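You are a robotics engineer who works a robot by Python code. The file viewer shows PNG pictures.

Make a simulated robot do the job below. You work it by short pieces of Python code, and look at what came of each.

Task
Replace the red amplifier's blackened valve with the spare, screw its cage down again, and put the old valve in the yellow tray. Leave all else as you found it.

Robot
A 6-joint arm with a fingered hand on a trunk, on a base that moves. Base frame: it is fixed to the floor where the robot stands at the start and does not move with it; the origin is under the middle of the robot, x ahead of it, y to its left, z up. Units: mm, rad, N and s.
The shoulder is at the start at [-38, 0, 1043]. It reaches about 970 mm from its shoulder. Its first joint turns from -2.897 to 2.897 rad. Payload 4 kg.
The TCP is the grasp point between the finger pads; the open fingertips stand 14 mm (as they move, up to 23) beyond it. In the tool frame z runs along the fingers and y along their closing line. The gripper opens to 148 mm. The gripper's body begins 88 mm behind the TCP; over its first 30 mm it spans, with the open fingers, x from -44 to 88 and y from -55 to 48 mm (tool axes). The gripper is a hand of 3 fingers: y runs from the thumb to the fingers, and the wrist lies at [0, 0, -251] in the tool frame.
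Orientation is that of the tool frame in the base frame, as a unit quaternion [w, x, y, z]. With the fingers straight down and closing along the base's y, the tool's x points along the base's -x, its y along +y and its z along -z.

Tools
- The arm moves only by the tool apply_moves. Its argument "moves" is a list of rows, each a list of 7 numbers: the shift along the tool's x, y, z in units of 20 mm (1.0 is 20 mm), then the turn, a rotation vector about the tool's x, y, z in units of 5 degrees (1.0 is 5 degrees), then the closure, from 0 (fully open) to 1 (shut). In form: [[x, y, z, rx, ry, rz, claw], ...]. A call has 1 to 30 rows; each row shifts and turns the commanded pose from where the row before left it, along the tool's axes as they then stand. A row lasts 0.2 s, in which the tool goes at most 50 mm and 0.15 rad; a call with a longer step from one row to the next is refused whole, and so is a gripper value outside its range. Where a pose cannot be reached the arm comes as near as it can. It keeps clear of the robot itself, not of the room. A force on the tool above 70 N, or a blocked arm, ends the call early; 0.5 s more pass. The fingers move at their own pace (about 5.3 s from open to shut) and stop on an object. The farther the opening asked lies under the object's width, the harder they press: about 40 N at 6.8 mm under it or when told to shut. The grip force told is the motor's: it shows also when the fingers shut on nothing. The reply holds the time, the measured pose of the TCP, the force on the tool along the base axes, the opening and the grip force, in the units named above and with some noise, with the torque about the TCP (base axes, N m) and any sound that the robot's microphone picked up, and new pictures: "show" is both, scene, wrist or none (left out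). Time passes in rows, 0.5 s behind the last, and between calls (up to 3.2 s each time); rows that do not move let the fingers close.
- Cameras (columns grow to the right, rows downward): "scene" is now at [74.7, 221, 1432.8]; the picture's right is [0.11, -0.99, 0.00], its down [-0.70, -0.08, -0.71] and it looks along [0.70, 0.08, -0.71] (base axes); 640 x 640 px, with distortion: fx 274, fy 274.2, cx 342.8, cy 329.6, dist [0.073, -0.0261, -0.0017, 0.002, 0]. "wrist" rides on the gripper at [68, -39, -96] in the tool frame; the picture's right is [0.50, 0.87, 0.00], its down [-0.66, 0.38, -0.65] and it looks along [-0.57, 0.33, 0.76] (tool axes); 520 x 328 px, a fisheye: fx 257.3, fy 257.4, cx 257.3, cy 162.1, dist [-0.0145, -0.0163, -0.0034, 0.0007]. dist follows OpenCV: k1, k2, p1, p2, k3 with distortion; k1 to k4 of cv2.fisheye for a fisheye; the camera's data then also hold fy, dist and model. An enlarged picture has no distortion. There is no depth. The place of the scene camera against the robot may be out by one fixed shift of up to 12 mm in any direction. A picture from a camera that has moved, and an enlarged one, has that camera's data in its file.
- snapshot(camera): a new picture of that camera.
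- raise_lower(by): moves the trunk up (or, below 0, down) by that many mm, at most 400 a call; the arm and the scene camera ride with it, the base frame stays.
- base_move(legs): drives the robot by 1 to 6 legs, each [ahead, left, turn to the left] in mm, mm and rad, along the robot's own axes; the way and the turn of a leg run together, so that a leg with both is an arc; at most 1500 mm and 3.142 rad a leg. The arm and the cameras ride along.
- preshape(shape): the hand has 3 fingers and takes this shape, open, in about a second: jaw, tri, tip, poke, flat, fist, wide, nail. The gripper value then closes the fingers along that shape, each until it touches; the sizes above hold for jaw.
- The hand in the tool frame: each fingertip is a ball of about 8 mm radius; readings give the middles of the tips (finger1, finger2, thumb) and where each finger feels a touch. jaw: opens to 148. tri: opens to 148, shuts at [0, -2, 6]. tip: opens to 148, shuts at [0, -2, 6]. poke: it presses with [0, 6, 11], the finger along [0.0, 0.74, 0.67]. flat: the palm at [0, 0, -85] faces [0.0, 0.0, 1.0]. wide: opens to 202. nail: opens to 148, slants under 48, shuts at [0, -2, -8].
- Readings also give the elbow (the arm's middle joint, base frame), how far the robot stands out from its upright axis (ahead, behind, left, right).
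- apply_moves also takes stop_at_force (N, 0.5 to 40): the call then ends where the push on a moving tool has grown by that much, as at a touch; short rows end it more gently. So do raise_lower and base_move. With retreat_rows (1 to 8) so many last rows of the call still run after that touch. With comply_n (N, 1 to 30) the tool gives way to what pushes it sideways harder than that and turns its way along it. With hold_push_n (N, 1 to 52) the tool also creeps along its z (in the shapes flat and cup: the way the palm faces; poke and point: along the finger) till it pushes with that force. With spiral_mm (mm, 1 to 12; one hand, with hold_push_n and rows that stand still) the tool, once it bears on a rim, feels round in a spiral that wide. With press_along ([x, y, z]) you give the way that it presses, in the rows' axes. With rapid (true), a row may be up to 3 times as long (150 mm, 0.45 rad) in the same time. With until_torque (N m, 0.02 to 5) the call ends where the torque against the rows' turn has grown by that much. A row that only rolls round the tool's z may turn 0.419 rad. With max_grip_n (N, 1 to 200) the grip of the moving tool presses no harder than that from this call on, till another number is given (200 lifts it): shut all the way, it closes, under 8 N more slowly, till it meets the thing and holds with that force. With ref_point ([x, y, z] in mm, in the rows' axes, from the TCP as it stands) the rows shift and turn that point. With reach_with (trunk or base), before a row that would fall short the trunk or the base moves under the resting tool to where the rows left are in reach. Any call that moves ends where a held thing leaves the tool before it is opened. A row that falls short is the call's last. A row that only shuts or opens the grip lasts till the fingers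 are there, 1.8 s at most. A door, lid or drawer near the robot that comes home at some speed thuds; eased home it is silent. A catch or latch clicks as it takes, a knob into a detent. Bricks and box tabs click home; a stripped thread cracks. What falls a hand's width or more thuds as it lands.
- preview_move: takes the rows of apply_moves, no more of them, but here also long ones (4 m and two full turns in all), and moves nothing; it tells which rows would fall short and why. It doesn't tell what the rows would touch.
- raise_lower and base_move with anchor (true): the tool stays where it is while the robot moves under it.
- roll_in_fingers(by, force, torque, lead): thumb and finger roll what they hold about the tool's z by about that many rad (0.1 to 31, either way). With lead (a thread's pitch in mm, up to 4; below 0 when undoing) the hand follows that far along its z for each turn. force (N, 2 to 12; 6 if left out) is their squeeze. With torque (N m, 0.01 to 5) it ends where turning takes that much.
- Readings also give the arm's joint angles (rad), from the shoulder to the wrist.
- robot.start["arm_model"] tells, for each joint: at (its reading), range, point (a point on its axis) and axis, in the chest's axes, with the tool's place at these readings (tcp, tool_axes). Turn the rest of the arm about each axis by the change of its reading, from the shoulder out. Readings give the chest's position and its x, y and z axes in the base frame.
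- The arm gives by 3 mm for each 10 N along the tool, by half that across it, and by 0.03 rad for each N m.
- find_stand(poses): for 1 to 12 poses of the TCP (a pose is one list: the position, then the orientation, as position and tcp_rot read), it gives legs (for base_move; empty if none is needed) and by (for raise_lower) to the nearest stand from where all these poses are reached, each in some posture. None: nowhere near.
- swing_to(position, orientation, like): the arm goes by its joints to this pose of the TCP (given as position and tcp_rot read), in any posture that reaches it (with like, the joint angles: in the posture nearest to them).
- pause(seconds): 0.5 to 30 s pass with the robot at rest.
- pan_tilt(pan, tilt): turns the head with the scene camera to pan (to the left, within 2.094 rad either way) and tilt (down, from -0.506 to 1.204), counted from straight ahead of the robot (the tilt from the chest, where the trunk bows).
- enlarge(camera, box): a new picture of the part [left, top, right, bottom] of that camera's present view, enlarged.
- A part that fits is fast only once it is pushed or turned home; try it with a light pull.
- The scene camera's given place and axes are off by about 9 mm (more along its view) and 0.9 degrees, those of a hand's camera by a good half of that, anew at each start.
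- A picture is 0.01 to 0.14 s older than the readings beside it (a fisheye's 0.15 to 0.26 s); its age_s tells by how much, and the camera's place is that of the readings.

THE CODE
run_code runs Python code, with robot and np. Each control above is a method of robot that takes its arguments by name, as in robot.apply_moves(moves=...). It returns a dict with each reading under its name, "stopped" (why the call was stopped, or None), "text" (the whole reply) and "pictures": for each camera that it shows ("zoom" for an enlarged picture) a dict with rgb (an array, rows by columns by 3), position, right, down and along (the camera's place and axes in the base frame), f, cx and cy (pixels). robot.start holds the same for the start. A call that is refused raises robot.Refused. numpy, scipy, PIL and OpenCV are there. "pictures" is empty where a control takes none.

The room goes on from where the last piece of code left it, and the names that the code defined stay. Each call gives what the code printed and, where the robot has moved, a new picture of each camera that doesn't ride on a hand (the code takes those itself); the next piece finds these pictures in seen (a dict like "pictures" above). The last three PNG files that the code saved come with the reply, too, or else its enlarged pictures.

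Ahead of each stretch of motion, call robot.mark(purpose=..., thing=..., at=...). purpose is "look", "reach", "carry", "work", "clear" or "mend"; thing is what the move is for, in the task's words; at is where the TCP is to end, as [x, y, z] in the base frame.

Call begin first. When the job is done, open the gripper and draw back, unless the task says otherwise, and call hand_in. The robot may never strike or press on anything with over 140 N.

Request:
begin()

```text
The code runs in /workdir/runs/start0.
clock: 0.0
position: [248.4, 243.5, 1128.7]
tcp_rot: [0.0, 0.0, 1.0, 0.0]
contact_force: [0.0, 0.7, -0.2]
ft_torque: [-0.05, -0.01, -0.01]
finger_gap: 148.0
grip_force: 0.0
shape: jaw
fingertips: [[71.5, 41.1, 6.2], [-71.6, 41.2, 6.3], [0.5, -81.8, 5.0]]
joint angles: [-0.836, -0.159, 0.0, 1.82, -0.138, 1.36, -0.714]
elbow: [14.8, -15.2, 1415.7]
trunk travel left (down, up): [-194.0, 123.0]
robot x, y, heading: [-0.8, -2.7, -0.001]
stands out: [329.0, 310.0, 331.0, 260.0]
chest position: [-67.8, -0.4, 1048.2]
chest axes: [[0.9835, 0.0, -0.1809], [0.0, 1.0, 0.0], [0.1809, 0.0, 0.9835]]
head pan, tilt: [0.112, 0.787]
at 0 s; pictures: scene
```

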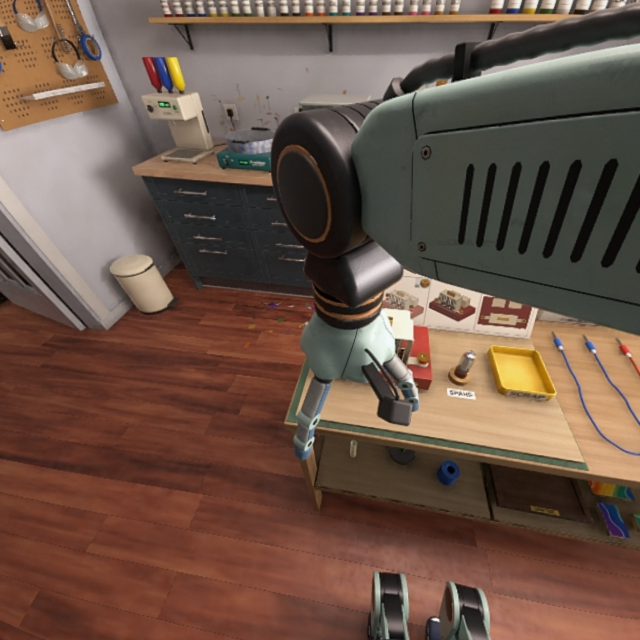

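```python
from PIL import Image
import json
print({k:(v if k not in('pictures','text') else None) for k,v in robot.start.items()})
def save(p,name): Image.fromarray(p['rgb']).save(name)
r=robot.snapshot(camera='wrist'); p=r['pictures']['wrist']; save(p,'w0.png')
print({k:v for k,v in p.items() if k!='rgb'})
r=robot.enlarge(camera='scene',box=[360,250,560,450]); p=r['pictures']['zoom']; save(p,'z0.png')
print({k:v for k,v in p.items() if k!='rgb'}, p['rgb'].shape)
r=robot.enlarge(camera='scene',box=[380,250,540,350]); p=r['pictures']['zoom']; save(p,'z1.png')
```

```text
{'stopped': None, 'text': None, 'clock': 0.0, 'position': [248.4, 243.5, 1128.7], 'tcp_rot': [0.0, 0.0, 1.0, 0.0], 'contact_force': [0.0, 0.7, -0.2], 'ft_torque': [-0.05, -0.01, -0.01], 'finger_gap': 148.0, 'grip_force': 0.0, 'shape': 'jaw', 'fingertips': [[71.5, 41.1, 6.2], [-71.6, 41.2, 6.3], [0.5, -81.8, 5.0]], 'joint angles': [-0.836, -0.159, 0.0, 1.82, -0.138, 1.36, -0.714], 'elbow': [14.8, -15.2, 1415.7], 'trunk travel left (down, up)': [-194.0, 123.0], 'robot x, y, heading': [-0.8, -2.7, -0.001], 'stands out': [329.0, 310.0, 331.0, 260.0], 'chest position': [-67.8, -0.4, 1048.2], 'chest axes': [[0.9835, 0.0, -0.1809], [0.0, 1.0, 0.0], [0.1809, 0.0, 0.9835]], 'head pan, tilt': [0.112, 0.787], 'pictures': None, 'arm_model': {'at': [-0.83566, -0.1583, 0.0, 1.81985, -0.13771, 1.35926, -0.71419], 'range': [[-2.86234, 2.86234], [-1.46608, 2.05949], [0.0, 0.0], [0.03491, 2.56563], [-2.86234, 2.86234], [-2.00713, 2.00713], [-3.00197, 3.00197]], 'point': [[30.0, 0.0, -167.5], [30.0, 0.0, 0.0], [18.1, -13.1, 110.9], [15.6, -15.9, 375.7], [91.8, 68.3, 403.6], [248.8, 241.9, 382.3], [261.4, 241.9, 313.4]], 'axis': [[0.0, 0.0, -1.0], [-0.7417, 0.6707, 0.0], [0.0, 0.0, 0.0], [-0.7417, 0.6707, 0.0], [0.668, 0.7386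, -0.0906], [-0.743, 0.6551, -0.1368], [0.181, 0.0, -0.9835]], 'slides': [False, False, False, False, False, False, False], 'tcp': [294.2, 241.9, 135.7], 'tool_axes': [[-0.9835, 0.0001, -0.181], [0.0001, 1.0, 0.0], [0.181, 0.0, -0.9835]]}}
{'position': array([ 177.1,  203.8, 1225.6]), 'right': array([-5.000e-01,  8.661e-01,  1.000e-04]), 'down': array([0.6538, 0.3774, 0.6558]), 'along': array([ 0.568 ,  0.3279, -0.7549]), 'f': 257.3, 'cx': 257.3, 'cy': 162.1, 'fy': 257.4, 'dist': array([-0.0145, -0.0163, -0.0034,  0.0007]), 'model': 'fisheye', 'age_s': 0.249}
{'position': array([  74.7,  221. , 1432.8]), 'right': array([ 0.1117, -0.9937,  0.    ]), 'down': array([-0.7035, -0.079 , -0.7063]), 'along': array([ 0.7019,  0.0789, -0.7079]), 'f': 885.5, 'cx': -45.5, 'cy': 255.1, 'age_s': 0.113} (640, 640, 3)
at 0 s; pictures: w0.png, z0.png, z1.png
```

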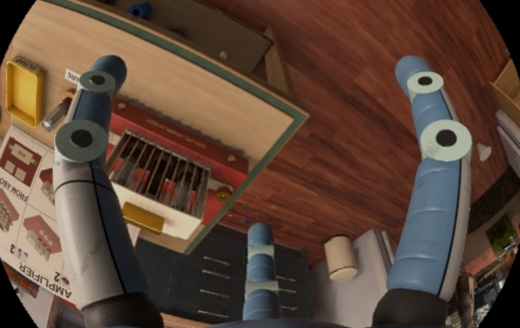

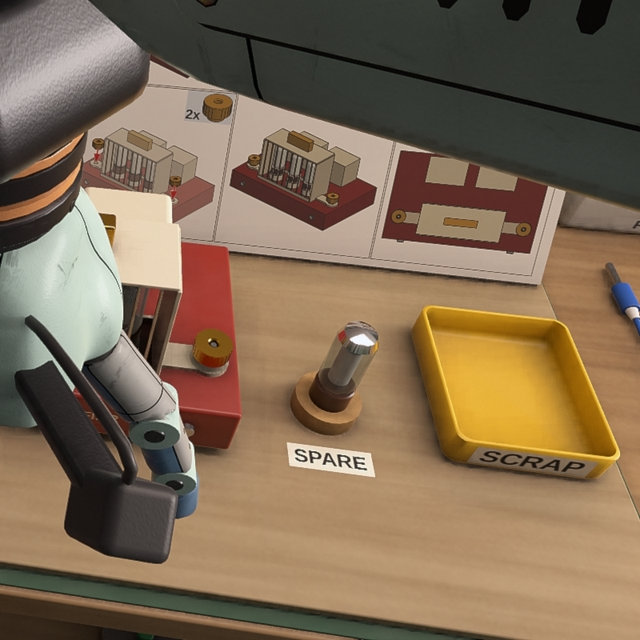

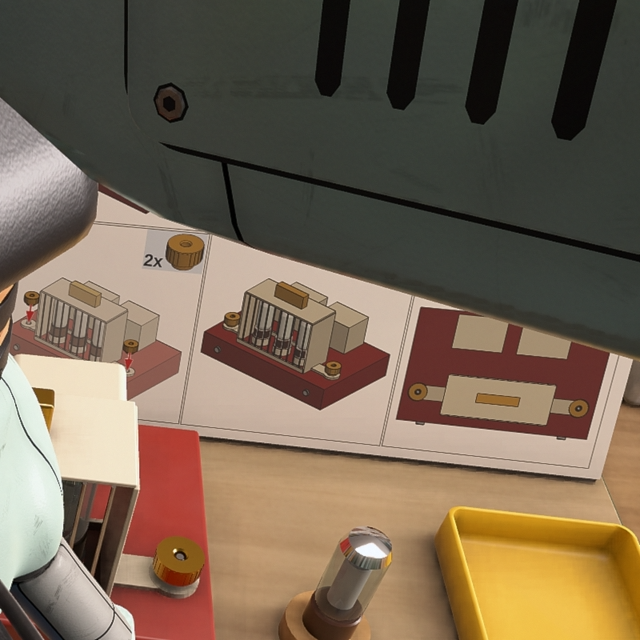

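```python
def zoom(cam,box,name=None):
    r=robot.enlarge(camera=cam,box=box); p=r['pictures']['zoom']
    if name: save(p,name)
    return p
def info(p): print({k:(np.round(v,4).tolist() if isinstance(v,np.ndarray) else v) for k,v in p.items() if k!='rgb'},p['rgb'].shape)
wa=zoom('wrist',[90,90,260,260],'w1.png'); info(wa)
wb=zoom('wrist',[0,120,110,310]); info(wb)
Image.fromarray(wb['rgb']).rotate(180).save('w2.png')
wc=zoom('wrist',[0,40,110,150],'w3.png'); info(wc)
```

```text
{'position': [177.1, 203.8, 1225.6], 'right': [-0.5, 0.8661, 0.0001], 'down': [0.6538, 0.3774, 0.6558], 'along': [0.568, 0.3279, -0.7549], 'f': 619.9, 'cx': 513.0, 'cy': 216.7, 'age_s': 0.249} (520, 520, 3)
{'position': [177.1, 203.8, 1225.6], 'right': [-0.5, 0.8661, 0.0001], 'down': [0.6538, 0.3774, 0.6558], 'along': [0.568, 0.3279, -0.7549], 'f': 214.1, 'cx': 458.8, 'cy': 60.8, 'age_s': 0.249} (520, 520, 3)
{'position': [177.1, 203.8, 1225.6], 'right': [-0.5, 0.8661, 0.0001], 'down': [0.6538, 0.3774, 0.6558], 'along': [0.568, 0.3279, -0.7549], 'f': 248.7, 'cx': 533.1, 'cy': 533.1, 'age_s': 0.249} (520, 520, 3)
at 0 s; pictures: w1.png, w2.png, w3.png
```

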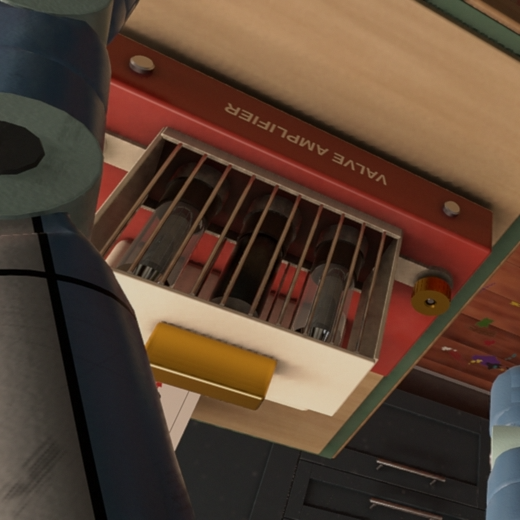

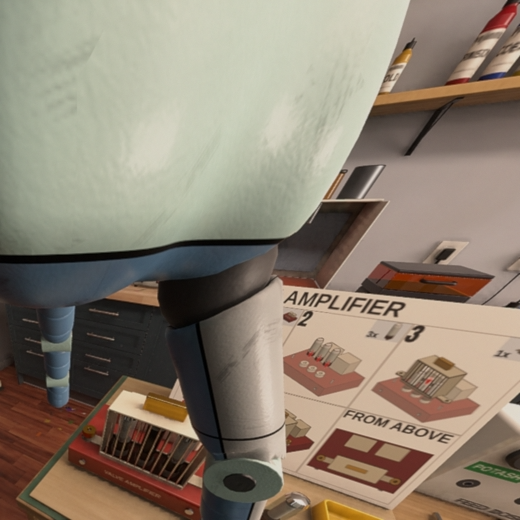

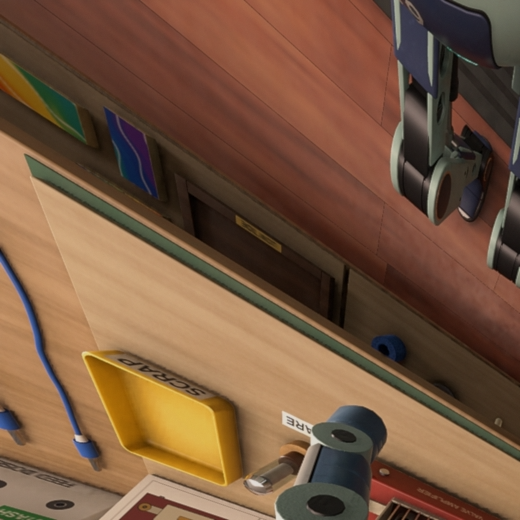

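```python
import cv2
from scipy.spatial.transform import Rotation as Rot
def ray(p,u,v):
    if p.get('dist') is not None:
        K=np.array([[p['f'],0,p['cx']],[0,p['fy'],p['cy']],[0,0,1.]])
        pt=np.array([[[u,v]]],float)
        if p['model']=='fisheye': x,y=cv2.fisheye.undistortPoints(pt,K,np.array(p['dist'],float))[0,0]
        else: x,y=cv2.undistortPoints(pt,K,np.array(p['dist'],float))[0,0]
    else: x,y=(u-p['cx'])/p['f'],(v-p['cy'])/p['f']
    d=x*np.array(p['right'])+y*np.array(p['down'])+np.array(p['along'])
    return np.array(p['position'],float),d/np.linalg.norm(d)
def onz(p,u,v,z):
    o,d=ray(p,u,v); return o+d*(z-o[2])/d[2]
def tri(*obs):
    A=np.zeros((3,3));b=np.zeros(3);rs=[ray(*o) for o in obs]
    for o,d in rs:
        M=np.eye(3)-np.outer(d,d);A+=M;b+=M@o
    X=np.linalg.solve(A,b)
    return X.round(1),[round(float(np.linalg.norm(np.cross(X-o,d))),1) for o,d in rs]
def proj(p,X):
    X=np.atleast_2d(X)-np.array(p['position']); c=np.stack([X@np.array(p[k]) for k in('right','down','along')],1)
    if p.get('dist') is not None:
        K=np.array([[p['f'],0,p['cx']],[0,p['fy'],p['cy']],[0,0,1.]])
        if p['model']=='fisheye': return cv2.fisheye.projectPoints(c[None].copy(),np.zeros(3),np.zeros(3),K,np.array(p['dist'],float))[0][0]
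        return cv2.projectPoints(c,np.zeros(3),np.zeros(3),K,np.array(p['dist'],float))[0][:,0]
    return np.stack([c[:,0]/c[:,2]*p['f']+p['cx'],c[:,1]/c[:,2]*p['f']+p['cy']],1)
s0=zoom('scene',[380,300,490,410],'s0.png'); info(s0)
s1=zoom('scene',[470,320,580,430],'s1.png'); info(s1)
wd=zoom('wrist',[0,50,90,140],'wd.png'); info(wd)
S0=robot.start['pictures']['scene']; W0=robot.snapshot(camera='wrist')['pictures']['wrist']
```

```text
{'position': [74.7, 221.0, 1432.8], 'right': [0.1117, -0.9937, 0.0], 'down': [-0.7035, -0.079, -0.7063], 'along': [0.7019, 0.0789, -0.7079], 'f': 1603.0, 'cx': -209.7, 'cy': 172.5, 'age_s': 0.113} (640, 640, 3)
{'position': [74.7, 221.0, 1432.8], 'right': [0.1117, -0.9937, 0.0], 'down': [-0.7035, -0.079, -0.7063], 'along': [0.7019, 0.0789, -0.7079], 'f': 1628.8, 'cx': -725.4, 'cy': 55.6, 'age_s': 0.113} (640, 640, 3)
{'position': [177.1, 203.8, 1225.6], 'right': [-0.5, 0.8661, 0.0001], 'down': [0.6538, 0.3774, 0.6558], 'along': [0.568, 0.3279, -0.7549], 'f': 254.6, 'cx': 545.8, 'cy': 545.8, 'age_s': 0.249} (520, 520, 3)
at 0 s; pictures: s0.png, s1.png, wd.png
```

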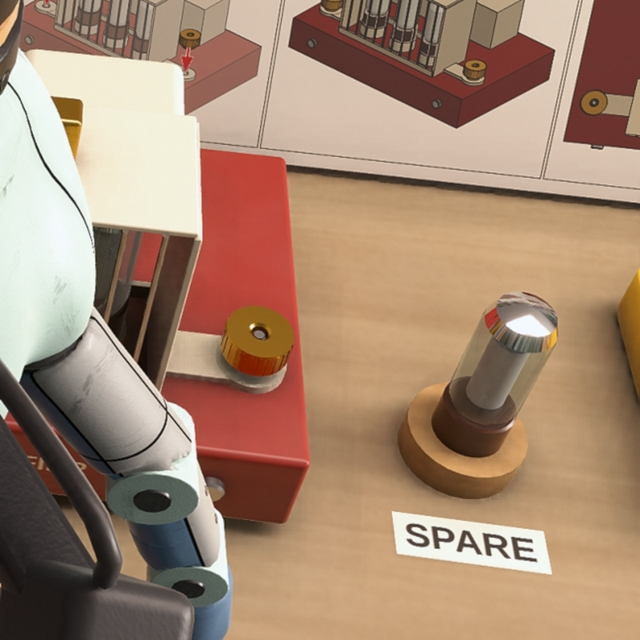

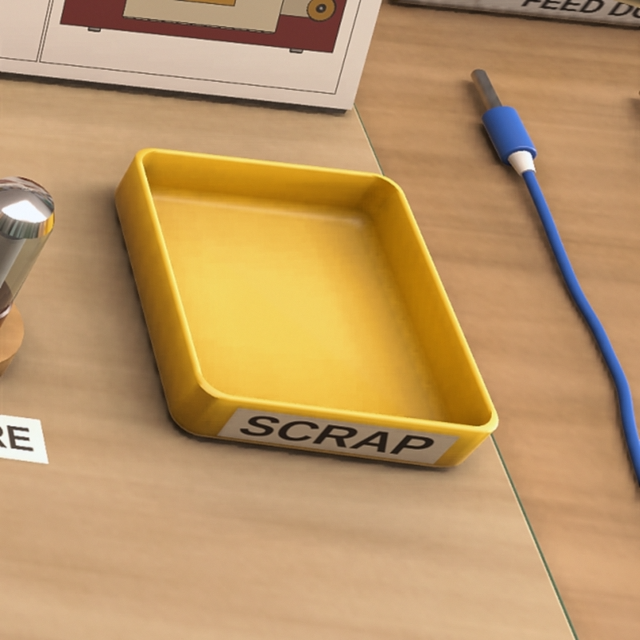

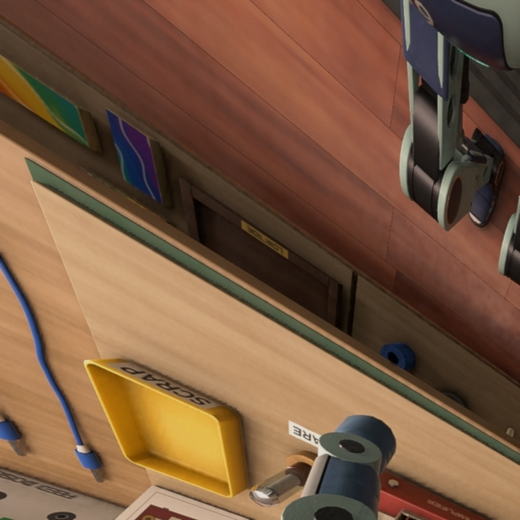

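```python
print('label corner',tri((s0,551,573),(wd,289,420)))
print('label corner2',tri((s0,544,531),(wd,289,434)))
print('spare top',tri((s0,527,308),(wd,258,497)))
print('tray FR',tri((s1,495,428),(wd,85,362)))
print('tray BL',tri((s1,141,151),(wd,232,497)))
print('probe tip',tri((s1,478,72),(wd,100,480)))
print('board corner',tri((S0,585,462),(wd,32,180)))
print('table corner',tri((S0,285,423),(W0,309,114)))
print('sheet corner',tri((s1,352,110),(wd,152,486)))
print('knob',tri((s0,215,489),(wa,141,64)))
a=zoom('scene',[270,350,370,450],'a.png'); b=zoom('wrist',[260,80,330,150],'b.png');c=zoom('scene',[540,400,640,500],'c.png')
```

```text
label corner (array([440.3, -45.4, 860.3]), [7.9, 7.9])
label corner2 (array([467.1, -51.7, 851.7]), [7.1, 7.1])
spare top (array([510.3, -27.4, 942. ]), [7.3, 7.3])
tray FR (array([ 445.5, -192. ,  906.1]), [6.4, 6.4])
tray BL (array([ 607.3, -120.3,  872.8]), [5.1, 5.1])
probe tip (array([ 689.4, -305.1,  860.2]), [6.4, 6.4])
board corner (array([ 312.4, -191.5,  889.5]), [8.7, 8.7])
table corner (array([301.9, 356.8, 925. ]), [8.9, 8.9])
sheet corner (array([ 649.7, -228.3,  868.5]), [4.7, 4.7])
knob (array([555.8,  55. , 739.6]), [4.1, 4.1])
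at 0 s; pictures: a.png, b.png, c.png
```

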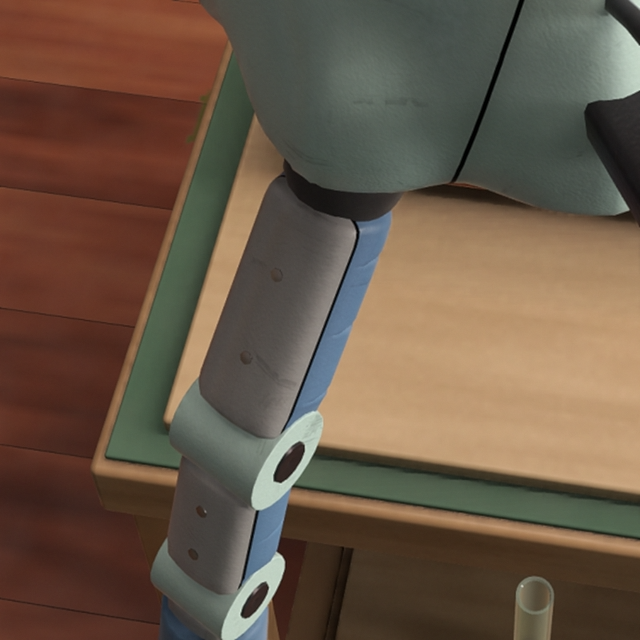

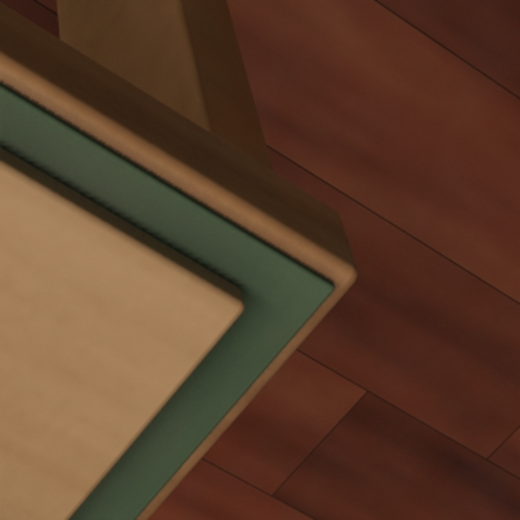

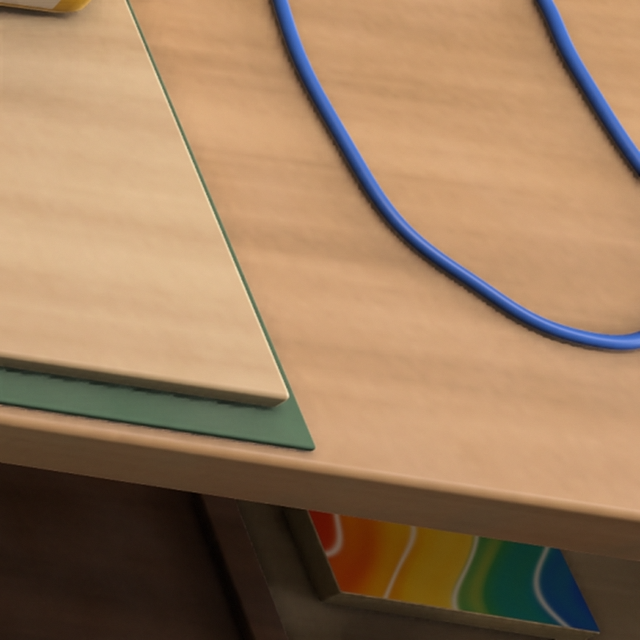

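```python
def above(p,u,v,X):
    o,d=ray(p,u,v); t=((X[:2]-o[:2])@d[:2])/(d[:2]@d[:2]); return o+t*d
for zt in (855,865,875):
    A=onz(wa,492,208,zt); B=above(wa,490,248,A); C=onz(wa,402,232,B[2]); D=above(wa,378,358,C)
    print('wrist',A.round(),B.round(),C.round(),D.round(),'cageR',onz(wa,163,129,B[2]).round(),'nutL',onz(wa,431,300,B[2]+17).round())
    A=onz(s0,285,523,zt); B=above(s0,309,462,A); N=onz(s0,259,331,B[2]+17)
    print('scene',A.round(),B.round(),'nutR',N.round(),'dia',np.linalg.norm(onz(s0,226,329,N[2])-onz(s0,294,334,N[2])).round(1),'cage top',onz(s0,200,236,D[2]).round(),onz(s0,197,117,D[2]).round())
print([m for m in dir(robot) if not m.startswith('_')])
```

```text
wrist [456. 346. 855.] [456. 346. 900.] [474. 284. 900.] [ 474.  285. 1008.] cageR [468. 121. 900.] nutL [511. 326. 917.]
scene [465.  57. 855.] [465.  57. 899.] nutR [517.  75. 916.] dia 27.8 cage top [ 480.  118. 1008.] [ 544.  115. 1008.]
wrist [449. 342. 865.] [449. 342. 909.] [466. 282. 909.] [ 466.  283. 1014.] cageR [460. 124. 909.] nutL [502. 322. 926.]
scene [458.  60. 865.] [458.  60. 908.] nutR [509.  78. 925.] dia 27.3 cage top [ 475.  120. 1014.] [ 537.  117. 1014.]
wrist [441. 338. 875.] [441. 338. 918.] [458. 280. 918.] [ 458.  280. 1020.] cageR [452. 126. 918.] nutL [492. 319. 935.]
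scene [452.  62. 875.] [452.  63. 918.] nutR [501.  80. 935.] dia 26.8 cage top [ 469.  121. 1020.] [ 531.  118. 1020.]
['Refused', 'start']
at 0 s; pictures: none, as the robot has not moved
```

```python
R0=Rot.from_quat([0,1,0,0])
def Ryaw(deg): return Rot.from_euler('z',deg,degrees=True)*R0
def Rq(q): return Rot.from_quat([q[1],q[2],q[3],q[0]])
ST={'p':np.array(robot.start['position'],float),'R':R0,'c':0.0}
LAST={'r':robot.start}
def rep(r,full=False):
    LAST['r']=r
    if full: print(r['text']); return
    R=Rq(r['tcp_rot']); e=(R*R0.inv()).as_euler('ZYX',degrees=True).round(2)
    print('t',r['clock'],'pos',r['position'],'ypr',e,'F',r['contact_force'],'T',r['ft_torque'],'gap',r['finger_gap'],'grip',r['grip_force'],'stopped:',r['stopped'])
def rows_from(P,Rs,Cs):
    rows=[];p=ST['p'];R=ST['R']
    for q,S,c in zip(P,Rs,Cs):
        rows.append([*map(float,R.inv().apply(q-p)/20),*map(float,(R.inv()*S).as_rotvec(degrees=True)/5),float(c)]);p=q;R=S
    return rows
def plan(way,yaw=None,c=None,step=35,rstep=6.5,blend=25,turn=(0,1),cat=0.0,R1=None):
    pts=[ST['p']]+[np.array(w,float) for w in way]
    D=[pts[0]]
    for i in range(1,len(pts)-1):
        a,b,d=pts[i-1],pts[i],pts[i+1];la=np.linalg.norm(b-a);lb=np.linalg.norm(d-b)
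        s=b+(a-b)/la*min(blend,la/2);e=b+(d-b)/lb*min(blend,lb/2)
        D+=[(1-t)**2*s+2*t*(1-t)*b+t*t*e for t in np.linspace(0,1,9)]
    D=np.array(D+[pts[-1]]);L=np.r_[0,np.cumsum(np.linalg.norm(np.diff(D,axis=0),axis=1))]
    if R1 is None: R1=ST['R'] if yaw is None else Ryaw(yaw)
    rv=(ST['R'].inv()*R1).as_rotvec(); ang=np.degrees(np.linalg.norm(rv))
    need=max(L[-1]/step,ang/rstep/(turn[1]-turn[0]),1e-6)
    n=1
    while True:
        w=np.minimum(1,np.minimum(np.arange(1,n+1),np.arange(n,0,-1))/2.5)
        if w.sum()>=need: break
        n+=1
    s=np.cumsum(w)/w.sum()
    P=np.stack([np.interp(s*L[-1],L,D[:,k]) for k in range(3)],1)
    Rs=[ST['R']*Rot.from_rotvec(rv*np.clip((t-turn[0])/(turn[1]-turn[0]),0,1)) for t in s]
    c=ST['c'] if c is None else c
    Cs=[c if t>=cat-1e-9 else ST['c'] for t in s]
    return P,Rs,Cs
def go(way,yaw=None,c=None,step=35,rstep=6.5,blend=25,turn=(0,1),cat=0.0,R1=None,hold=0,full=False,**kw):
    P,Rs,Cs=plan(way,yaw,c,step,rstep,blend,turn,cat,R1)
    rows=rows_from(P,Rs,Cs)+[[0,0,0,0,0,0,float(Cs[-1])]]*hold
    assert len(rows)<=30,len(rows)
    r=robot.apply_moves(moves=rows,**kw)
    ST.update(p=P[-1].copy(),R=Rs[-1],c=Cs[-1])
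    if r['stopped']: ST.update(p=np.array(r['position'],float),R=Rq(r['tcp_rot']))
    rep(r,full); return r
def cl(gap): return float(np.clip(1-gap/148,0,1))
VIEWS={}
def wsnap(name):
    r=robot.snapshot(camera='wrist'); p=r['pictures']['wrist']; VIEWS[name]=(p,LAST['r'])
    Image.fromarray(p['rgb']).resize((1040,656),Image.LANCZOS).save(name+'.png'); return p
VIEWS['v0']=(W0,robot.start)
P,Rs,Cs=plan([[505,78,1070],[505,78,925]],0,cl(55))
print(robot.preview_move(moves=rows_from(P,Rs,Cs))['text'])
def q4(R): x,y,z,w=R.as_quat(); return [w,x,y,z]
print(robot.find_stand(poses=[[502,322,925]+q4(Ryaw(-60)),[502,322,1060]+q4(Ryaw(-60)),[503,200,1150]+q4(Ryaw(-90)),[520,-170,900]+q4(Ryaw(0)),[380,200,980]+q4(Ryaw(-90))]))
```

```text
every row is in reach
fingertips at the last pose, as now bent (base frame): [[432.0, 117.0, 919.0], [574.0, 117.0, 919.0], [503.0, -6.0, 919.0]]
{'stopped': None, 'text': 'legs: [[75.0, 0.0, 0.0]]\nby: 100.0', 'legs': [[75.0, 0.0, 0.0]], 'by': 100.0, 'pictures': {}}
at 0 s; pictures: scene
```

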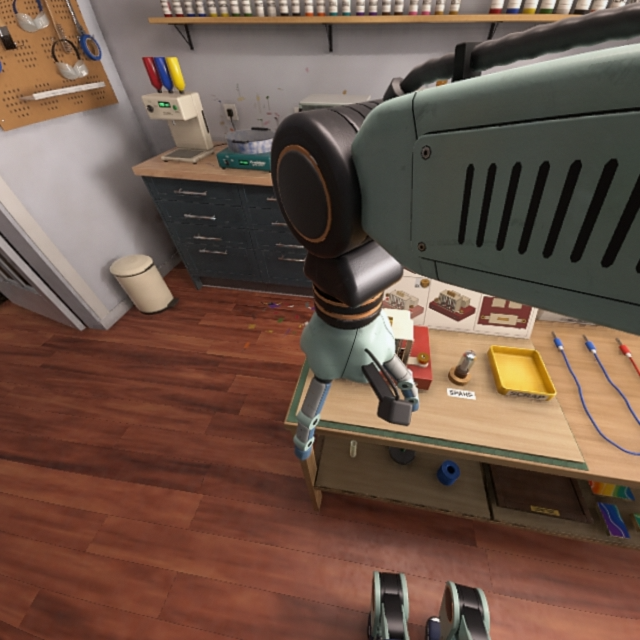

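```python
def prev(p,yaw):
    rows=rows_from([np.array(p,float)],[Ryaw(yaw)],[0.5]); print(p,yaw,robot.preview_move(moves=rows)['text'].split('fingertips at')[0])
for p,y in [([505,78,1070],0),([502,322,925],-60),([502,322,1000],-60),([502,322,1060],-60),([503,200,1030],-90),([503,200,1135],-90),([503,200,1150],-90),([520,-170,900],0),([520,-170,1080],0),([380,200,980],-90)]: prev(p,y)
```

```text
[505, 78, 1070] 0 every row is in reach

[502, 322, 925] -60 every row is in reach

[502, 322, 1000] -60 every row is in reach

[502, 322, 1060] -60 every row is in reach

[503, 200, 1030] -90 every row is in reach

[503, 200, 1135] -90 every row is in reach

[503, 200, 1150] -90 every row is in reach

[520, -170, 900] 0 every row is in reach

[520, -170, 1080] 0 every row is in reach

[380, 200, 980] -90 every row is in reach
at 0 s; pictures: scene
```

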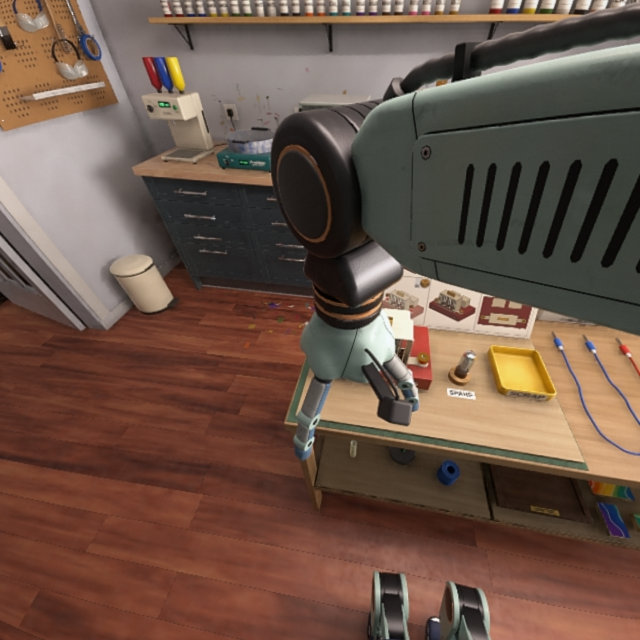

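```python
robot.mark(purpose='reach',thing="cage's right thumb nut",at=[505,78,925])
r=robot.preshape(shape='tip'); rep(r)
r=go([[420,115,1085]],0,cl(60),full=True)
p=wsnap('v1'); info(p)
```

```text
t 0.9 pos [248.3, 243.5, 1128.7] ypr [0. 0. 0.] F [0.6, -0.4, 0.0] T [0.01, 0.03, 0.0] gap 148.0 grip 0.0 stopped: None
clock: 3.0
position: [418.1, 112.9, 1086.0]
tcp_rot: [-0.001, 0.0, 1.0, 0.001]
contact_force: [1.3, -0.5, -0.3]
ft_torque: [0.01, 0.01, -0.04]
finger_gap: 50.7
grip_force: 0.1
shape: tip
fingertips: [[24.2, 13.4, 3.5], [-25.3, 13.9, 4.6], [0.1, -34.1, 4.8]]
joint angles: [-0.279, 0.068, 0.0, 1.613, -0.051, 1.286, -1.283]
elbow: [90.2, 17.0, 1398.5]
joints allow a turn about the tool's z of: [4.189, -1.571]
trunk travel left (down, up): [-194.0, 123.0]
robot x, y, heading: [-0.8, -2.7, -0.001]
stands out: [483.0, 310.0, 331.0, 260.0]
chest position: [-67.8, -0.4, 1048.2]
chest axes: [[0.9835, 0.0, -0.1809], [0.0, 1.0, 0.0], [0.1809, 0.0, 0.9835]]
head pan, tilt: [0.112, 0.787]
{'position': [349.0, 75.3, 1181.8], 'right': [-0.4998, 0.8661, 0.001], 'down': [0.6553, 0.3774, 0.6544], 'along': [0.5663, 0.3278, -0.7562], 'f': 257.3, 'cx': 257.3, 'cy': 162.1, 'fy': 257.4, 'dist': [-0.0145, -0.0163, -0.0034, 0.0007], 'model': 'fisheye', 'age_s': 0.231} (328, 520, 3)
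at 3 s; pictures: scene, v1.png
```

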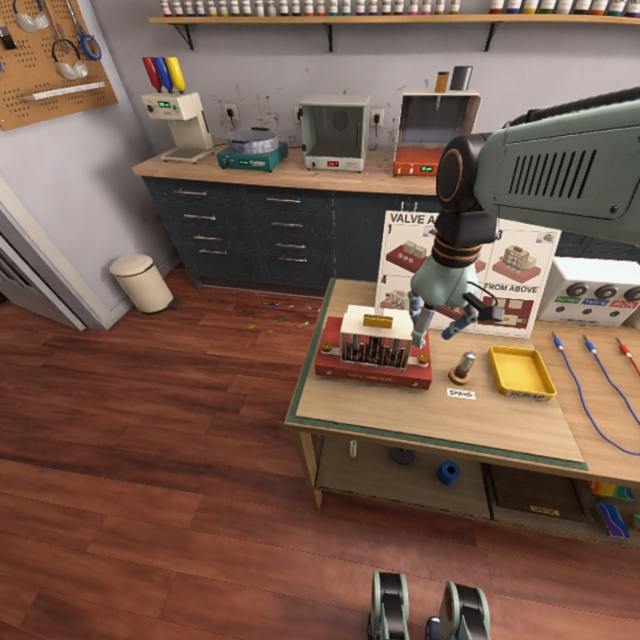

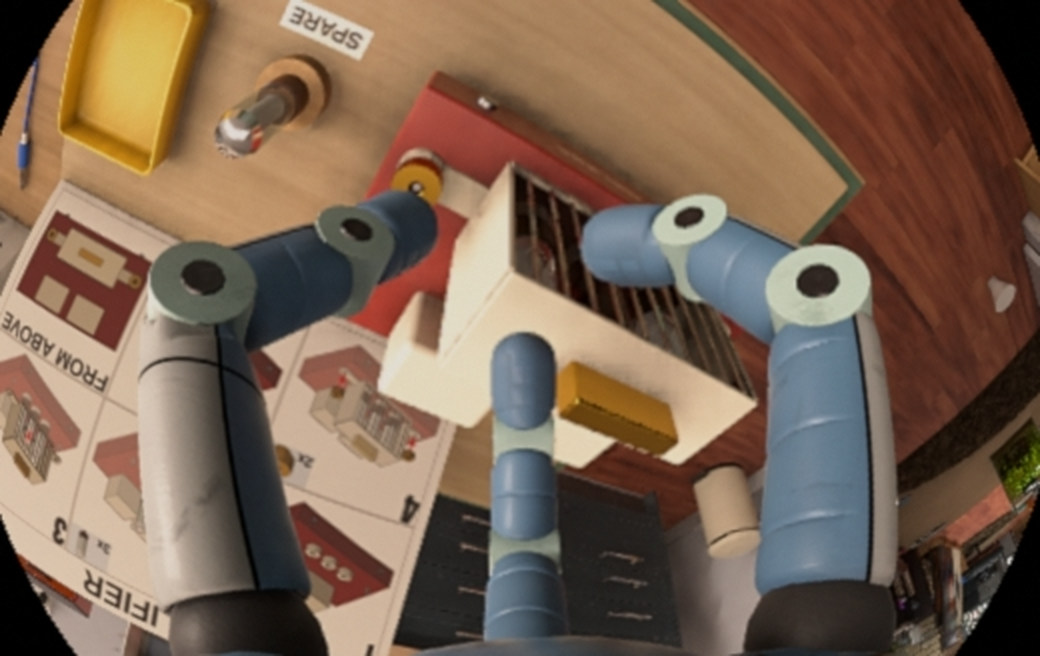

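```python
r=robot.snapshot(camera='wrist'); print(r['text']); print(r.keys())
sA=zoom('scene',[310,285,440,415],'sA.png'); info(sA)
sB=zoom('scene',[370,190,570,390],'sB.png')
w1=zoom('wrist',[170,20,400,250],'w1.png'); info(w1)
```

```text
taken
dict_keys(['stopped', 'text', 'taken', 'pictures'])
{'position': [74.6, 221.1, 1432.8], 'right': [0.1117, -0.9937, 0.0001], 'down': [-0.7034, -0.0791, -0.7064], 'along': [0.702, 0.0788, -0.7078], 'f': 1355.8, 'cx': 163.0, 'cy': 220.0, 'age_s': 0.094} (640, 640, 3)
{'position': [349.0, 75.3, 1181.8], 'right': [-0.4998, 0.8661, 0.001], 'down': [0.6553, 0.3774, 0.6544], 'along': [0.5663, 0.3278, -0.7562], 'f': 462.1, 'cx': 185.4, 'cy': 332.5, 'age_s': 0.231} (520, 520, 3)
at 3 s; pictures: sA.png, sB.png, w1.png
```

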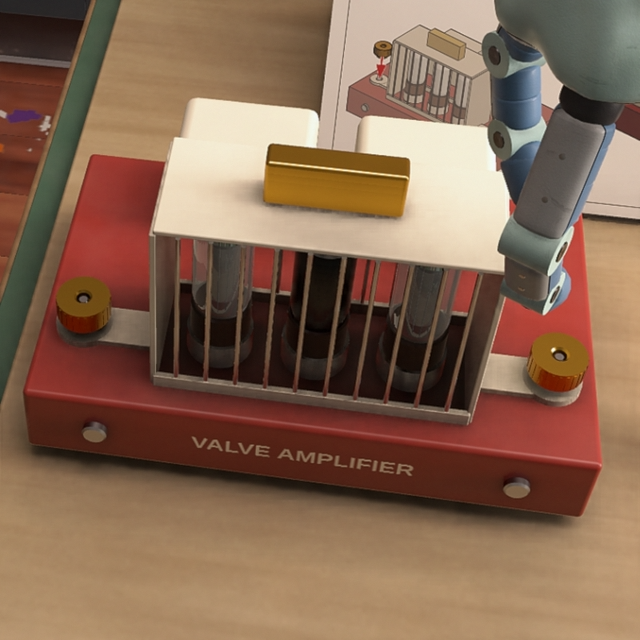

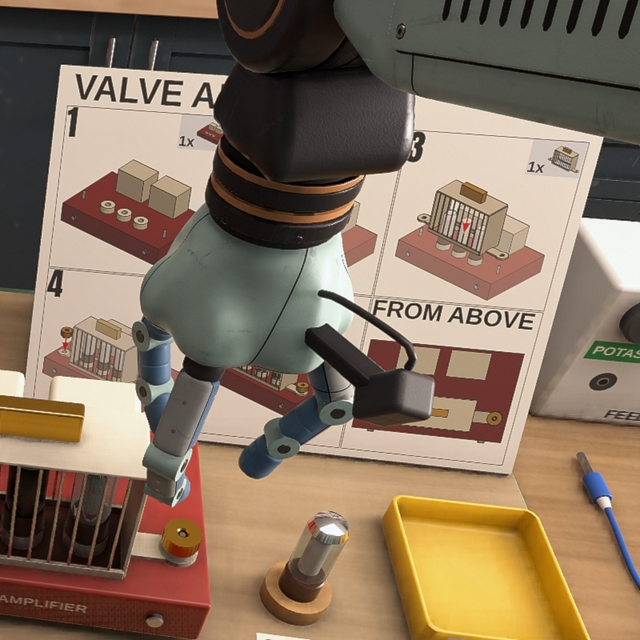

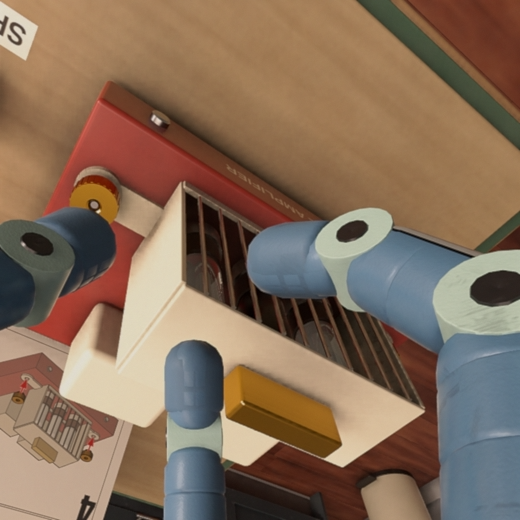

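```python
def zs(cam,box,name,k=2):
    p=zoom(cam,box); VIEWS[name]=(p,LAST['r']); h,w=p['rgb'].shape[:2]
    q=dict(p); q['f']=p['f']*k; q['cx']=(p['cx']+.5)*k-.5; q['cy']=(p['cy']+.5)*k-.5
    q['rgb']=np.array(Image.fromarray(p['rgb']).resize((int(w*k),int(h*k)),Image.LANCZOS)); q['cam']=cam; q['cmd']=(ST['p'].copy(),ST['R']); q['r']=LAST['r']
    save(q,name+'.png'); return q
w1a=zs('wrist',[170,20,340,190],'w1a')
w1b=zs('wrist',[235,85,405,255],'w1b')
w1c=zs('wrist',[80,0,200,120],'w1c')
```

```text
at 3 s; pictures: w1a.png, w1b.png, w1c.png
```

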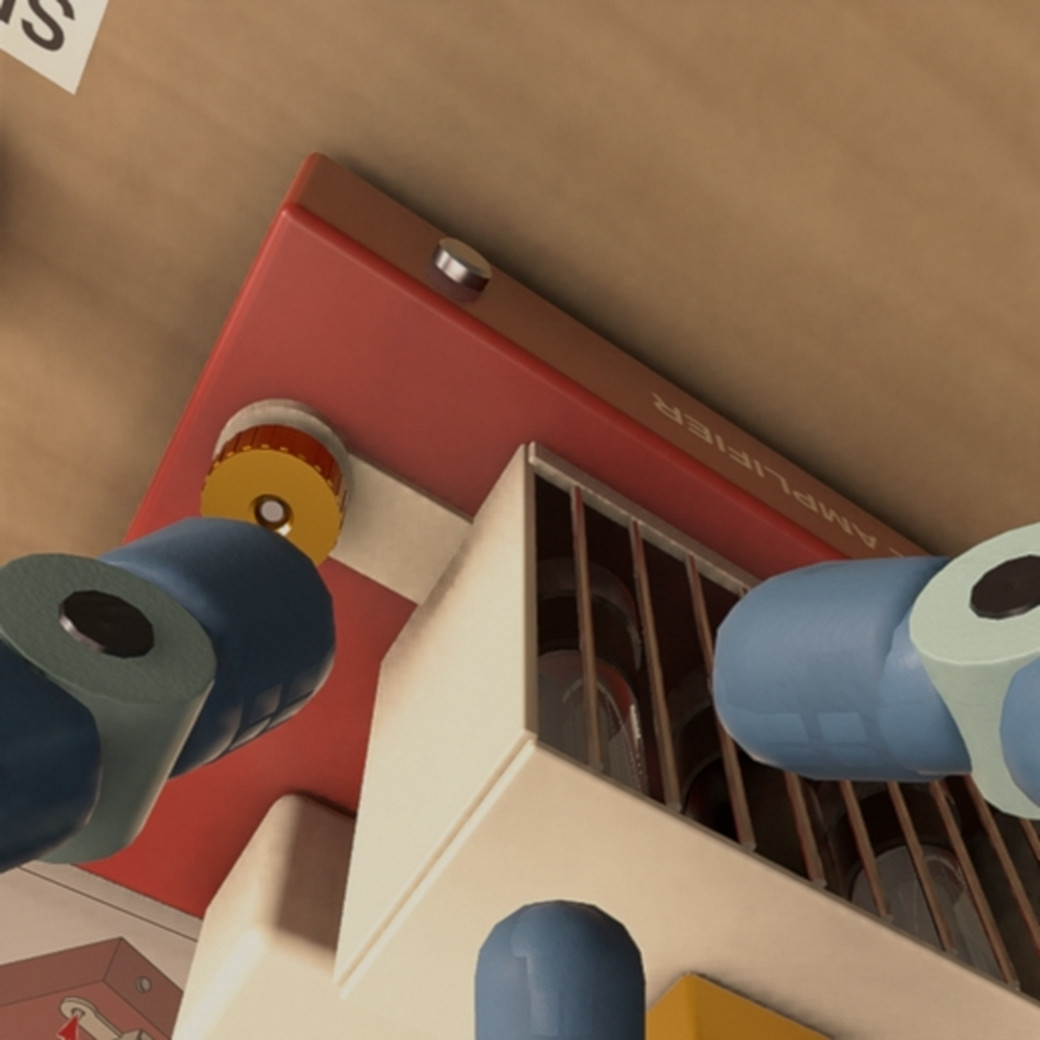

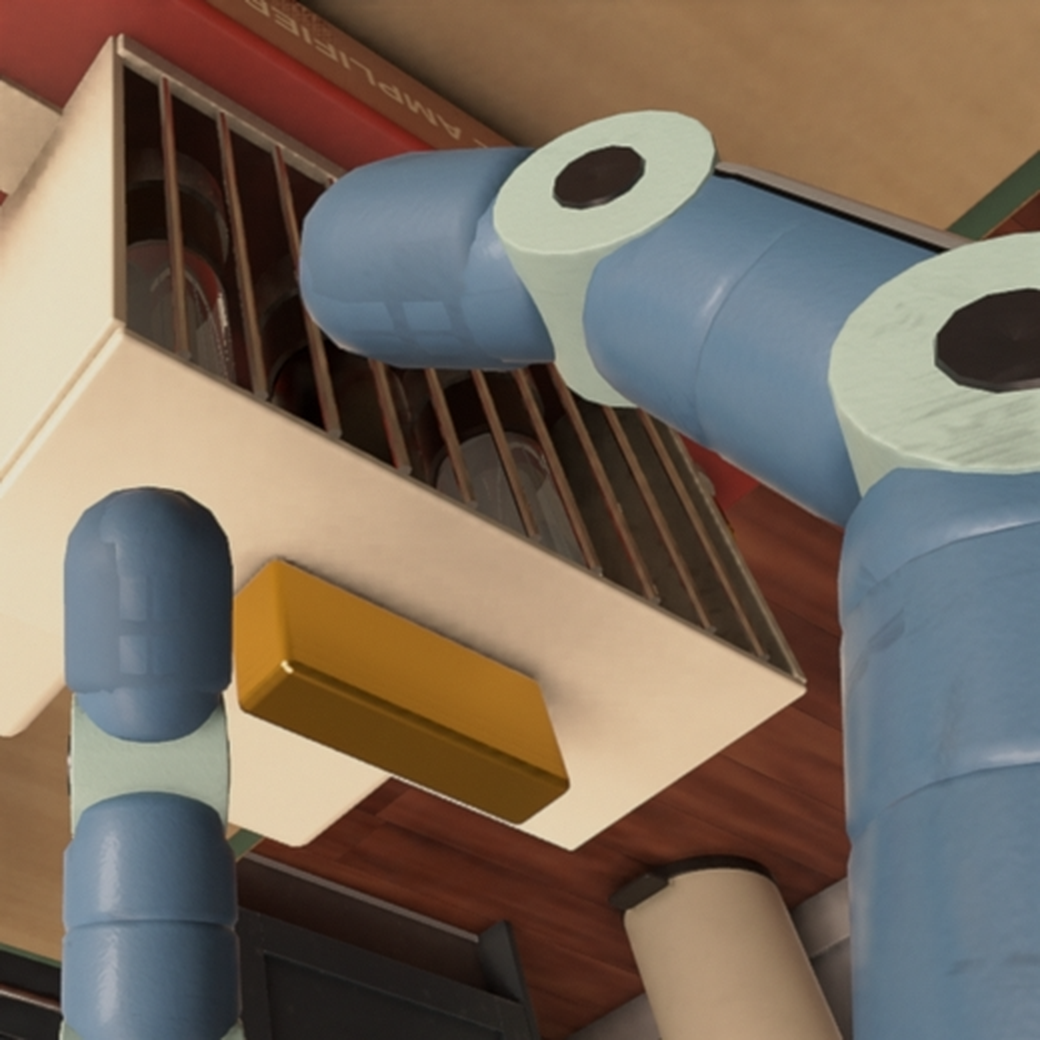

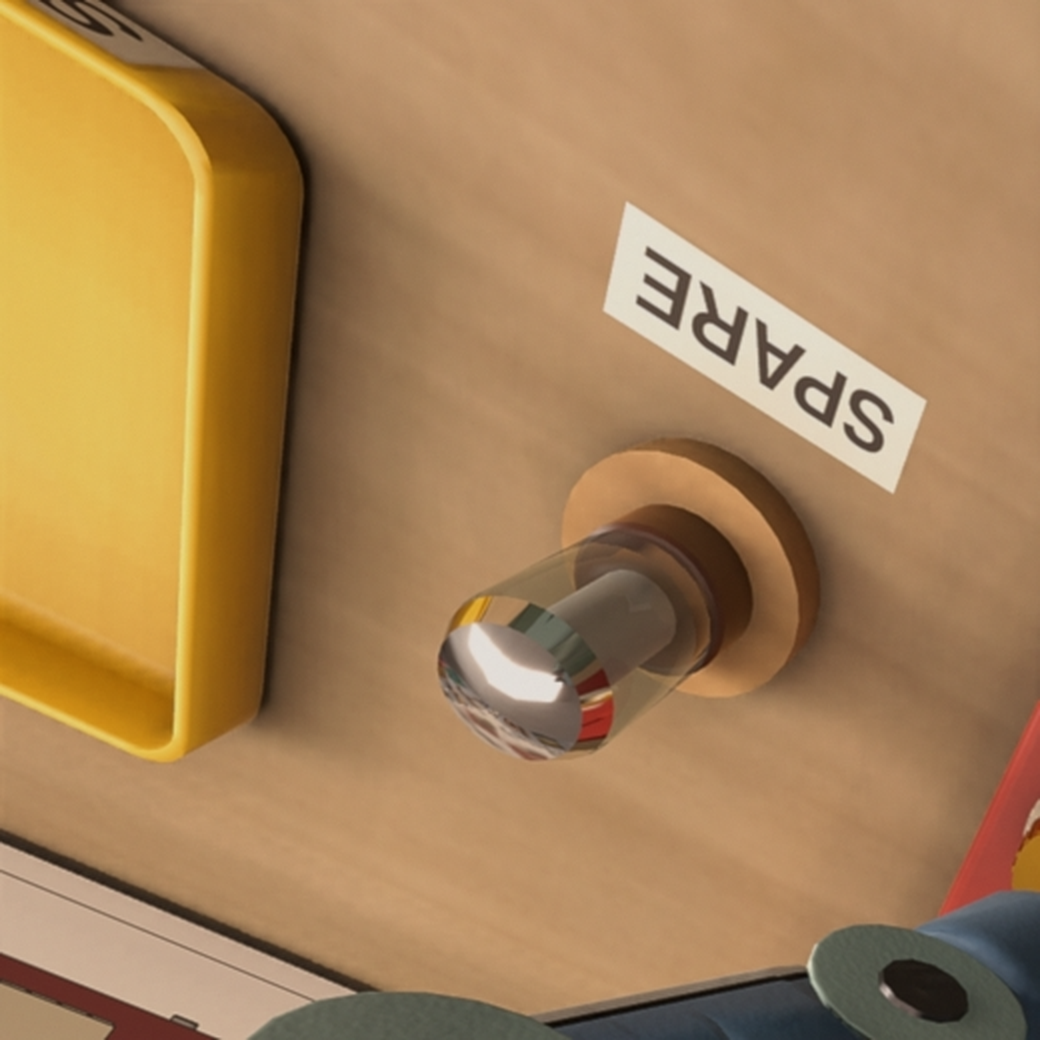

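```python
from scipy.optimize import least_squares
for p in (wa,wb,wc,wd,W0,w1,b): p['cam']='wrist'
for p in (s0,s1,S0,sA,sB,a,c): p['cam']='scene'
pa,pb,pc=a,b,c
OBS={
'nutR':[(w1a,272,513),(s0,259,331),(sA,559,354)],
'nutL':[(wa,431,300),(sA,83,297)],
'cTFL':[(wa,378,360),(w1b,806,688),(sA,150,232)],
'cTBL':[(wa,333,417),(w1b,572,850),(sA,174,139)],
'cTFR':[(w1a,530,740),(s0,199,235)],
'cTBR':[(w1a,341,998),(s0,196,116)],
'cBFR':[(wa,163,129),(w1a,528,442),(sA,472,424)],
'cBFL':[(wa,402,232),(sA,153,385)],
'chFRt':[(w1a,287,208),(s0,308,462),(sA,601,464)],
'chFRb':[(w1a,315,152),(s0,285,523),(sA,581,517)],
'chFLt':[(wa,490,248),(sA,24,389)],
'chFLb':[(wa,492,208),(sA,28,445)],
'lab1':[(w1c,627,201),(s0,551.5,573.5),(wd,289,420)],
'lab2':[(w1c,603,311),(s0,544,531),(wd,289,434)],
'lab3':[(w1c,893,493),(s0,392,512),(w1a,75,95)],
'lab4':[(w1c,927,401),(s0,396,554)],
'mat':[(pa,105,457),(pb,335,287)],
'matR':[(pc,314,448),(wd,25,158)],
'brdR':[(pc,288,397),(wd,32,181)],
'hTFR':[(w1b,287,667),(sA,409,176)],
'hTFL':[(w1b,568,786),(sA,266,164),(wa,264,401)],
}
TIPS=[(w1a,815,673,0),(w1a,560,985,1),(w1a,228,622,2)]
CAL={'wrist':np.zeros(6),'scene':np.zeros(6)}
def corr(p,cal=None):
    x=(cal or CAL)[p['cam']]; M=np.stack([p['right'],p['down'],p['along']],1); U,_,V=np.linalg.svd(M); M=U@V
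    M2=M@Rot.from_rotvec(np.radians(x[3:])).as_matrix(); q=dict(p)
    q.update(position=np.array(p['position'])+M@x[:3],right=M2[:,0],down=M2[:,1],along=M2[:,2]); return q
SAMEZ=[['lab1','lab2','lab3','lab4','brdR'],['cTFL','cTBL','cTFR','cTBR'],['nutL','nutR'],['chFRt','chFLt']]
def tcp_of(p):  # TCP pose implied by the camera's given pose
    M=np.stack([p['right'],p['down'],p['along']],1); U,_,V=np.linalg.svd(M@MC.T); R=U@V
    return np.array(p['position'])-R@PC,R
MC=R0.inv().as_matrix()@np.stack([W0['right'],W0['down'],W0['along']],1); PC=np.array([68,-39.3,-96.])
def BA(verbose=True,tipw=1.0):
    names=list(OBS); X0=np.array([tri(*OBS[n])[0] for n in names])
    def res(x,detail=False):
        cal={'wrist':x[:6],'scene':x[6:12]}; X=x[12:].reshape(-1,3); out=[x[:3]/3.5,x[3:6]/0.35,x[6:9]/7,x[9:12]/0.6]; cache={}
        def C(p):
            if id(p) not in cache: cache[id(p)]=corr(p,cal)
            return cache[id(p)]
        for n,P in zip(names,X):
            e=[]
            for p,u,v in OBS[n]:
                o,d=ray(C(p),u,v); dist=np.linalg.norm(P-o); ee=np.cross(P-o,d); out.append(ee/np.hypot(0.3,dist/p['f']*0.8)); e.append(round(float(np.linalg.norm(ee)),1))
            if detail: print(n,P.round(1),e)
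        for p,u,v,i in TIPS:
            t,R=tcp_of(p); P=t+R@np.array(p['r']['fingertips'][i]); o,d=ray(C(p),u,v); ee=np.cross(P-o,d); out.append(ee*tipw)
            if detail: print('tip',i,(R.T@np.cross(ee,d)).round(1))
        for g in SAMEZ:
            z=X[[names.index(n) for n in g],2]; out.append((z-z.mean())/0.3)
        return np.concatenate(out)
    s=least_squares(res,np.r_[CAL['wrist'],CAL['scene'],X0.ravel()],loss='soft_l1',f_scale=2)
    if verbose: res(s.x,True)
    CAL['wrist']=s.x[:6];CAL['scene']=s.x[6:12]; sd=np.sqrt(np.diag(np.linalg.inv(s.jac.T@s.jac)))
    print('cal',s.x[:12].round(2),'\nsd',sd[:12].round(2),'cost',s.cost)
    return dict(zip(names,s.x[12:].reshape(-1,3)))
PT=BA(tipw=0.01)
PT=BA()
```

```text
nutR [474.2  88.7 941.4] [0.2, 0.2, 0.3]
nutL [485.2 315.1 941.4] [0.8, 0.4]
cTFL [ 452.2  277.1 1026. ] [1.3, 0.2, 0.1]
cTBL [ 511.7  273.8 1026.5] [1.0, 0.5, 0.9]
cTFR [ 444.7  128.3 1026.2] [0.2, 0.3]
cTBR [ 504.6  126.1 1026.3] [0.2, 0.2]
cBFR [443.8 127.9 924. ] [0.6, 0.2, 0.8]
cBFL [444.7 275.9 930.8] [0.6, 0.4]
chFRt [429.3  69.9 919.8] [0.2, 0.1, 0.5]
chFRb [429.1  69.8 877. ] [0.2, 0.2, 0.2]
chFLt [442.7 337.7 919.7] [2.4, 0.9]
chFLb [449.4 341.7 864.6] [0.3, 0.2]
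lab1 [423.7 -36.8 866.2] [0.2, 0.4, 0.4]
lab2 [443.9 -38.  866.1] [0.1, 0.1, 0.4]
lab3 [446.6  22.5 866.1] [0.1, 0.3, 0.2]
lab4 [426.5  23.6 866.1] [0.0, 0.0]
mat [324.3 384.  862.8] [0.3, 0.2]
matR [ 299.6 -214.6  857.2] [0.0, 0.3]
brdR [ 310.4 -207.   866.2] [0.0, 0.5]
hTFR [ 470.8  171.7 1051.2] [0.2, 0.3]
hTFL [ 473.9  230.7 1050.2] [0.2, 0.3, 1.2]
tip 0 [-0.4 -1.2  0.4]
tip 1 [2.6 0.  2.3]
tip 2 [2.1 0.4 1.3]
cal [ -2.31   0.82   2.     0.12   0.21   0.52  -5.41   5.04 -14.14  -0.72
  -0.27   0.27] 
sd [3.44 3.24 3.53 0.24 0.16 0.14 3.83 4.02 3.94 0.34 0.24 0.21] cost 28.892604314117442
nutR [474.   88.  945.6] [0.2, 0.2, 0.3]
nutL [485.1 314.3 945.6] [0.7, 0.4]
cTFL [ 452.   276.3 1030.1] [1.3, 0.3, 0.1]
cTBL [ 511.5  273.  1030.6] [1.0, 0.5, 0.9]
cTFR [ 444.4  127.5 1030.3] [0.2, 0.3]
cTBR [ 504.4  125.3 1030.4] [0.2, 0.2]
cBFR [443.6 127.2 928.2] [0.6, 0.2, 0.8]
cBFL [444.5 275.1 935. ] [0.6, 0.4]
chFRt [429.2  69.2 924. ] [0.2, 0.1, 0.5]
chFRb [429.   69.1 881.2] [0.2, 0.2, 0.2]
chFLt [442.6 336.9 923.9] [2.4, 0.9]
chFLb [449.3 340.9 868.8] [0.4, 0.2]
lab1 [423.5 -37.5 870.4] [0.2, 0.4, 0.5]
lab2 [443.7 -38.7 870.3] [0.1, 0.1, 0.4]
lab3 [446.4  21.8 870.3] [0.1, 0.3, 0.2]
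lab4 [426.3  22.9 870.3] [0.0, 0.1]
mat [324.2 383.1 867. ] [0.3, 0.2]
matR [ 299.3 -214.9  861.5] [0.0, 0.3]
brdR [ 310.1 -207.4  870.3] [0.0, 0.5]
hTFR [ 470.6  170.9 1055.3] [0.2, 0.3]
hTFL [ 473.7  229.9 1054.3] [0.2, 0.3, 1.3]
tip 0 [-1.5 -0.3 -0.5]
tip 1 [0.9 0.5 0.5]
tip 2 [ 0.4 -0.1  0.3]
cal [ -2.81   2.92  -1.41   0.08   0.19   0.52  -4.71   3.01 -17.2   -0.65
  -0.26   0.28] 
sd [0.71 0.83 2.24 0.23 0.16 0.14 2.42 3.06 2.77 0.32 0.23 0.2 ] cost 31.55850799527507
at 3 s; pictures: none, as the robot has not moved
```

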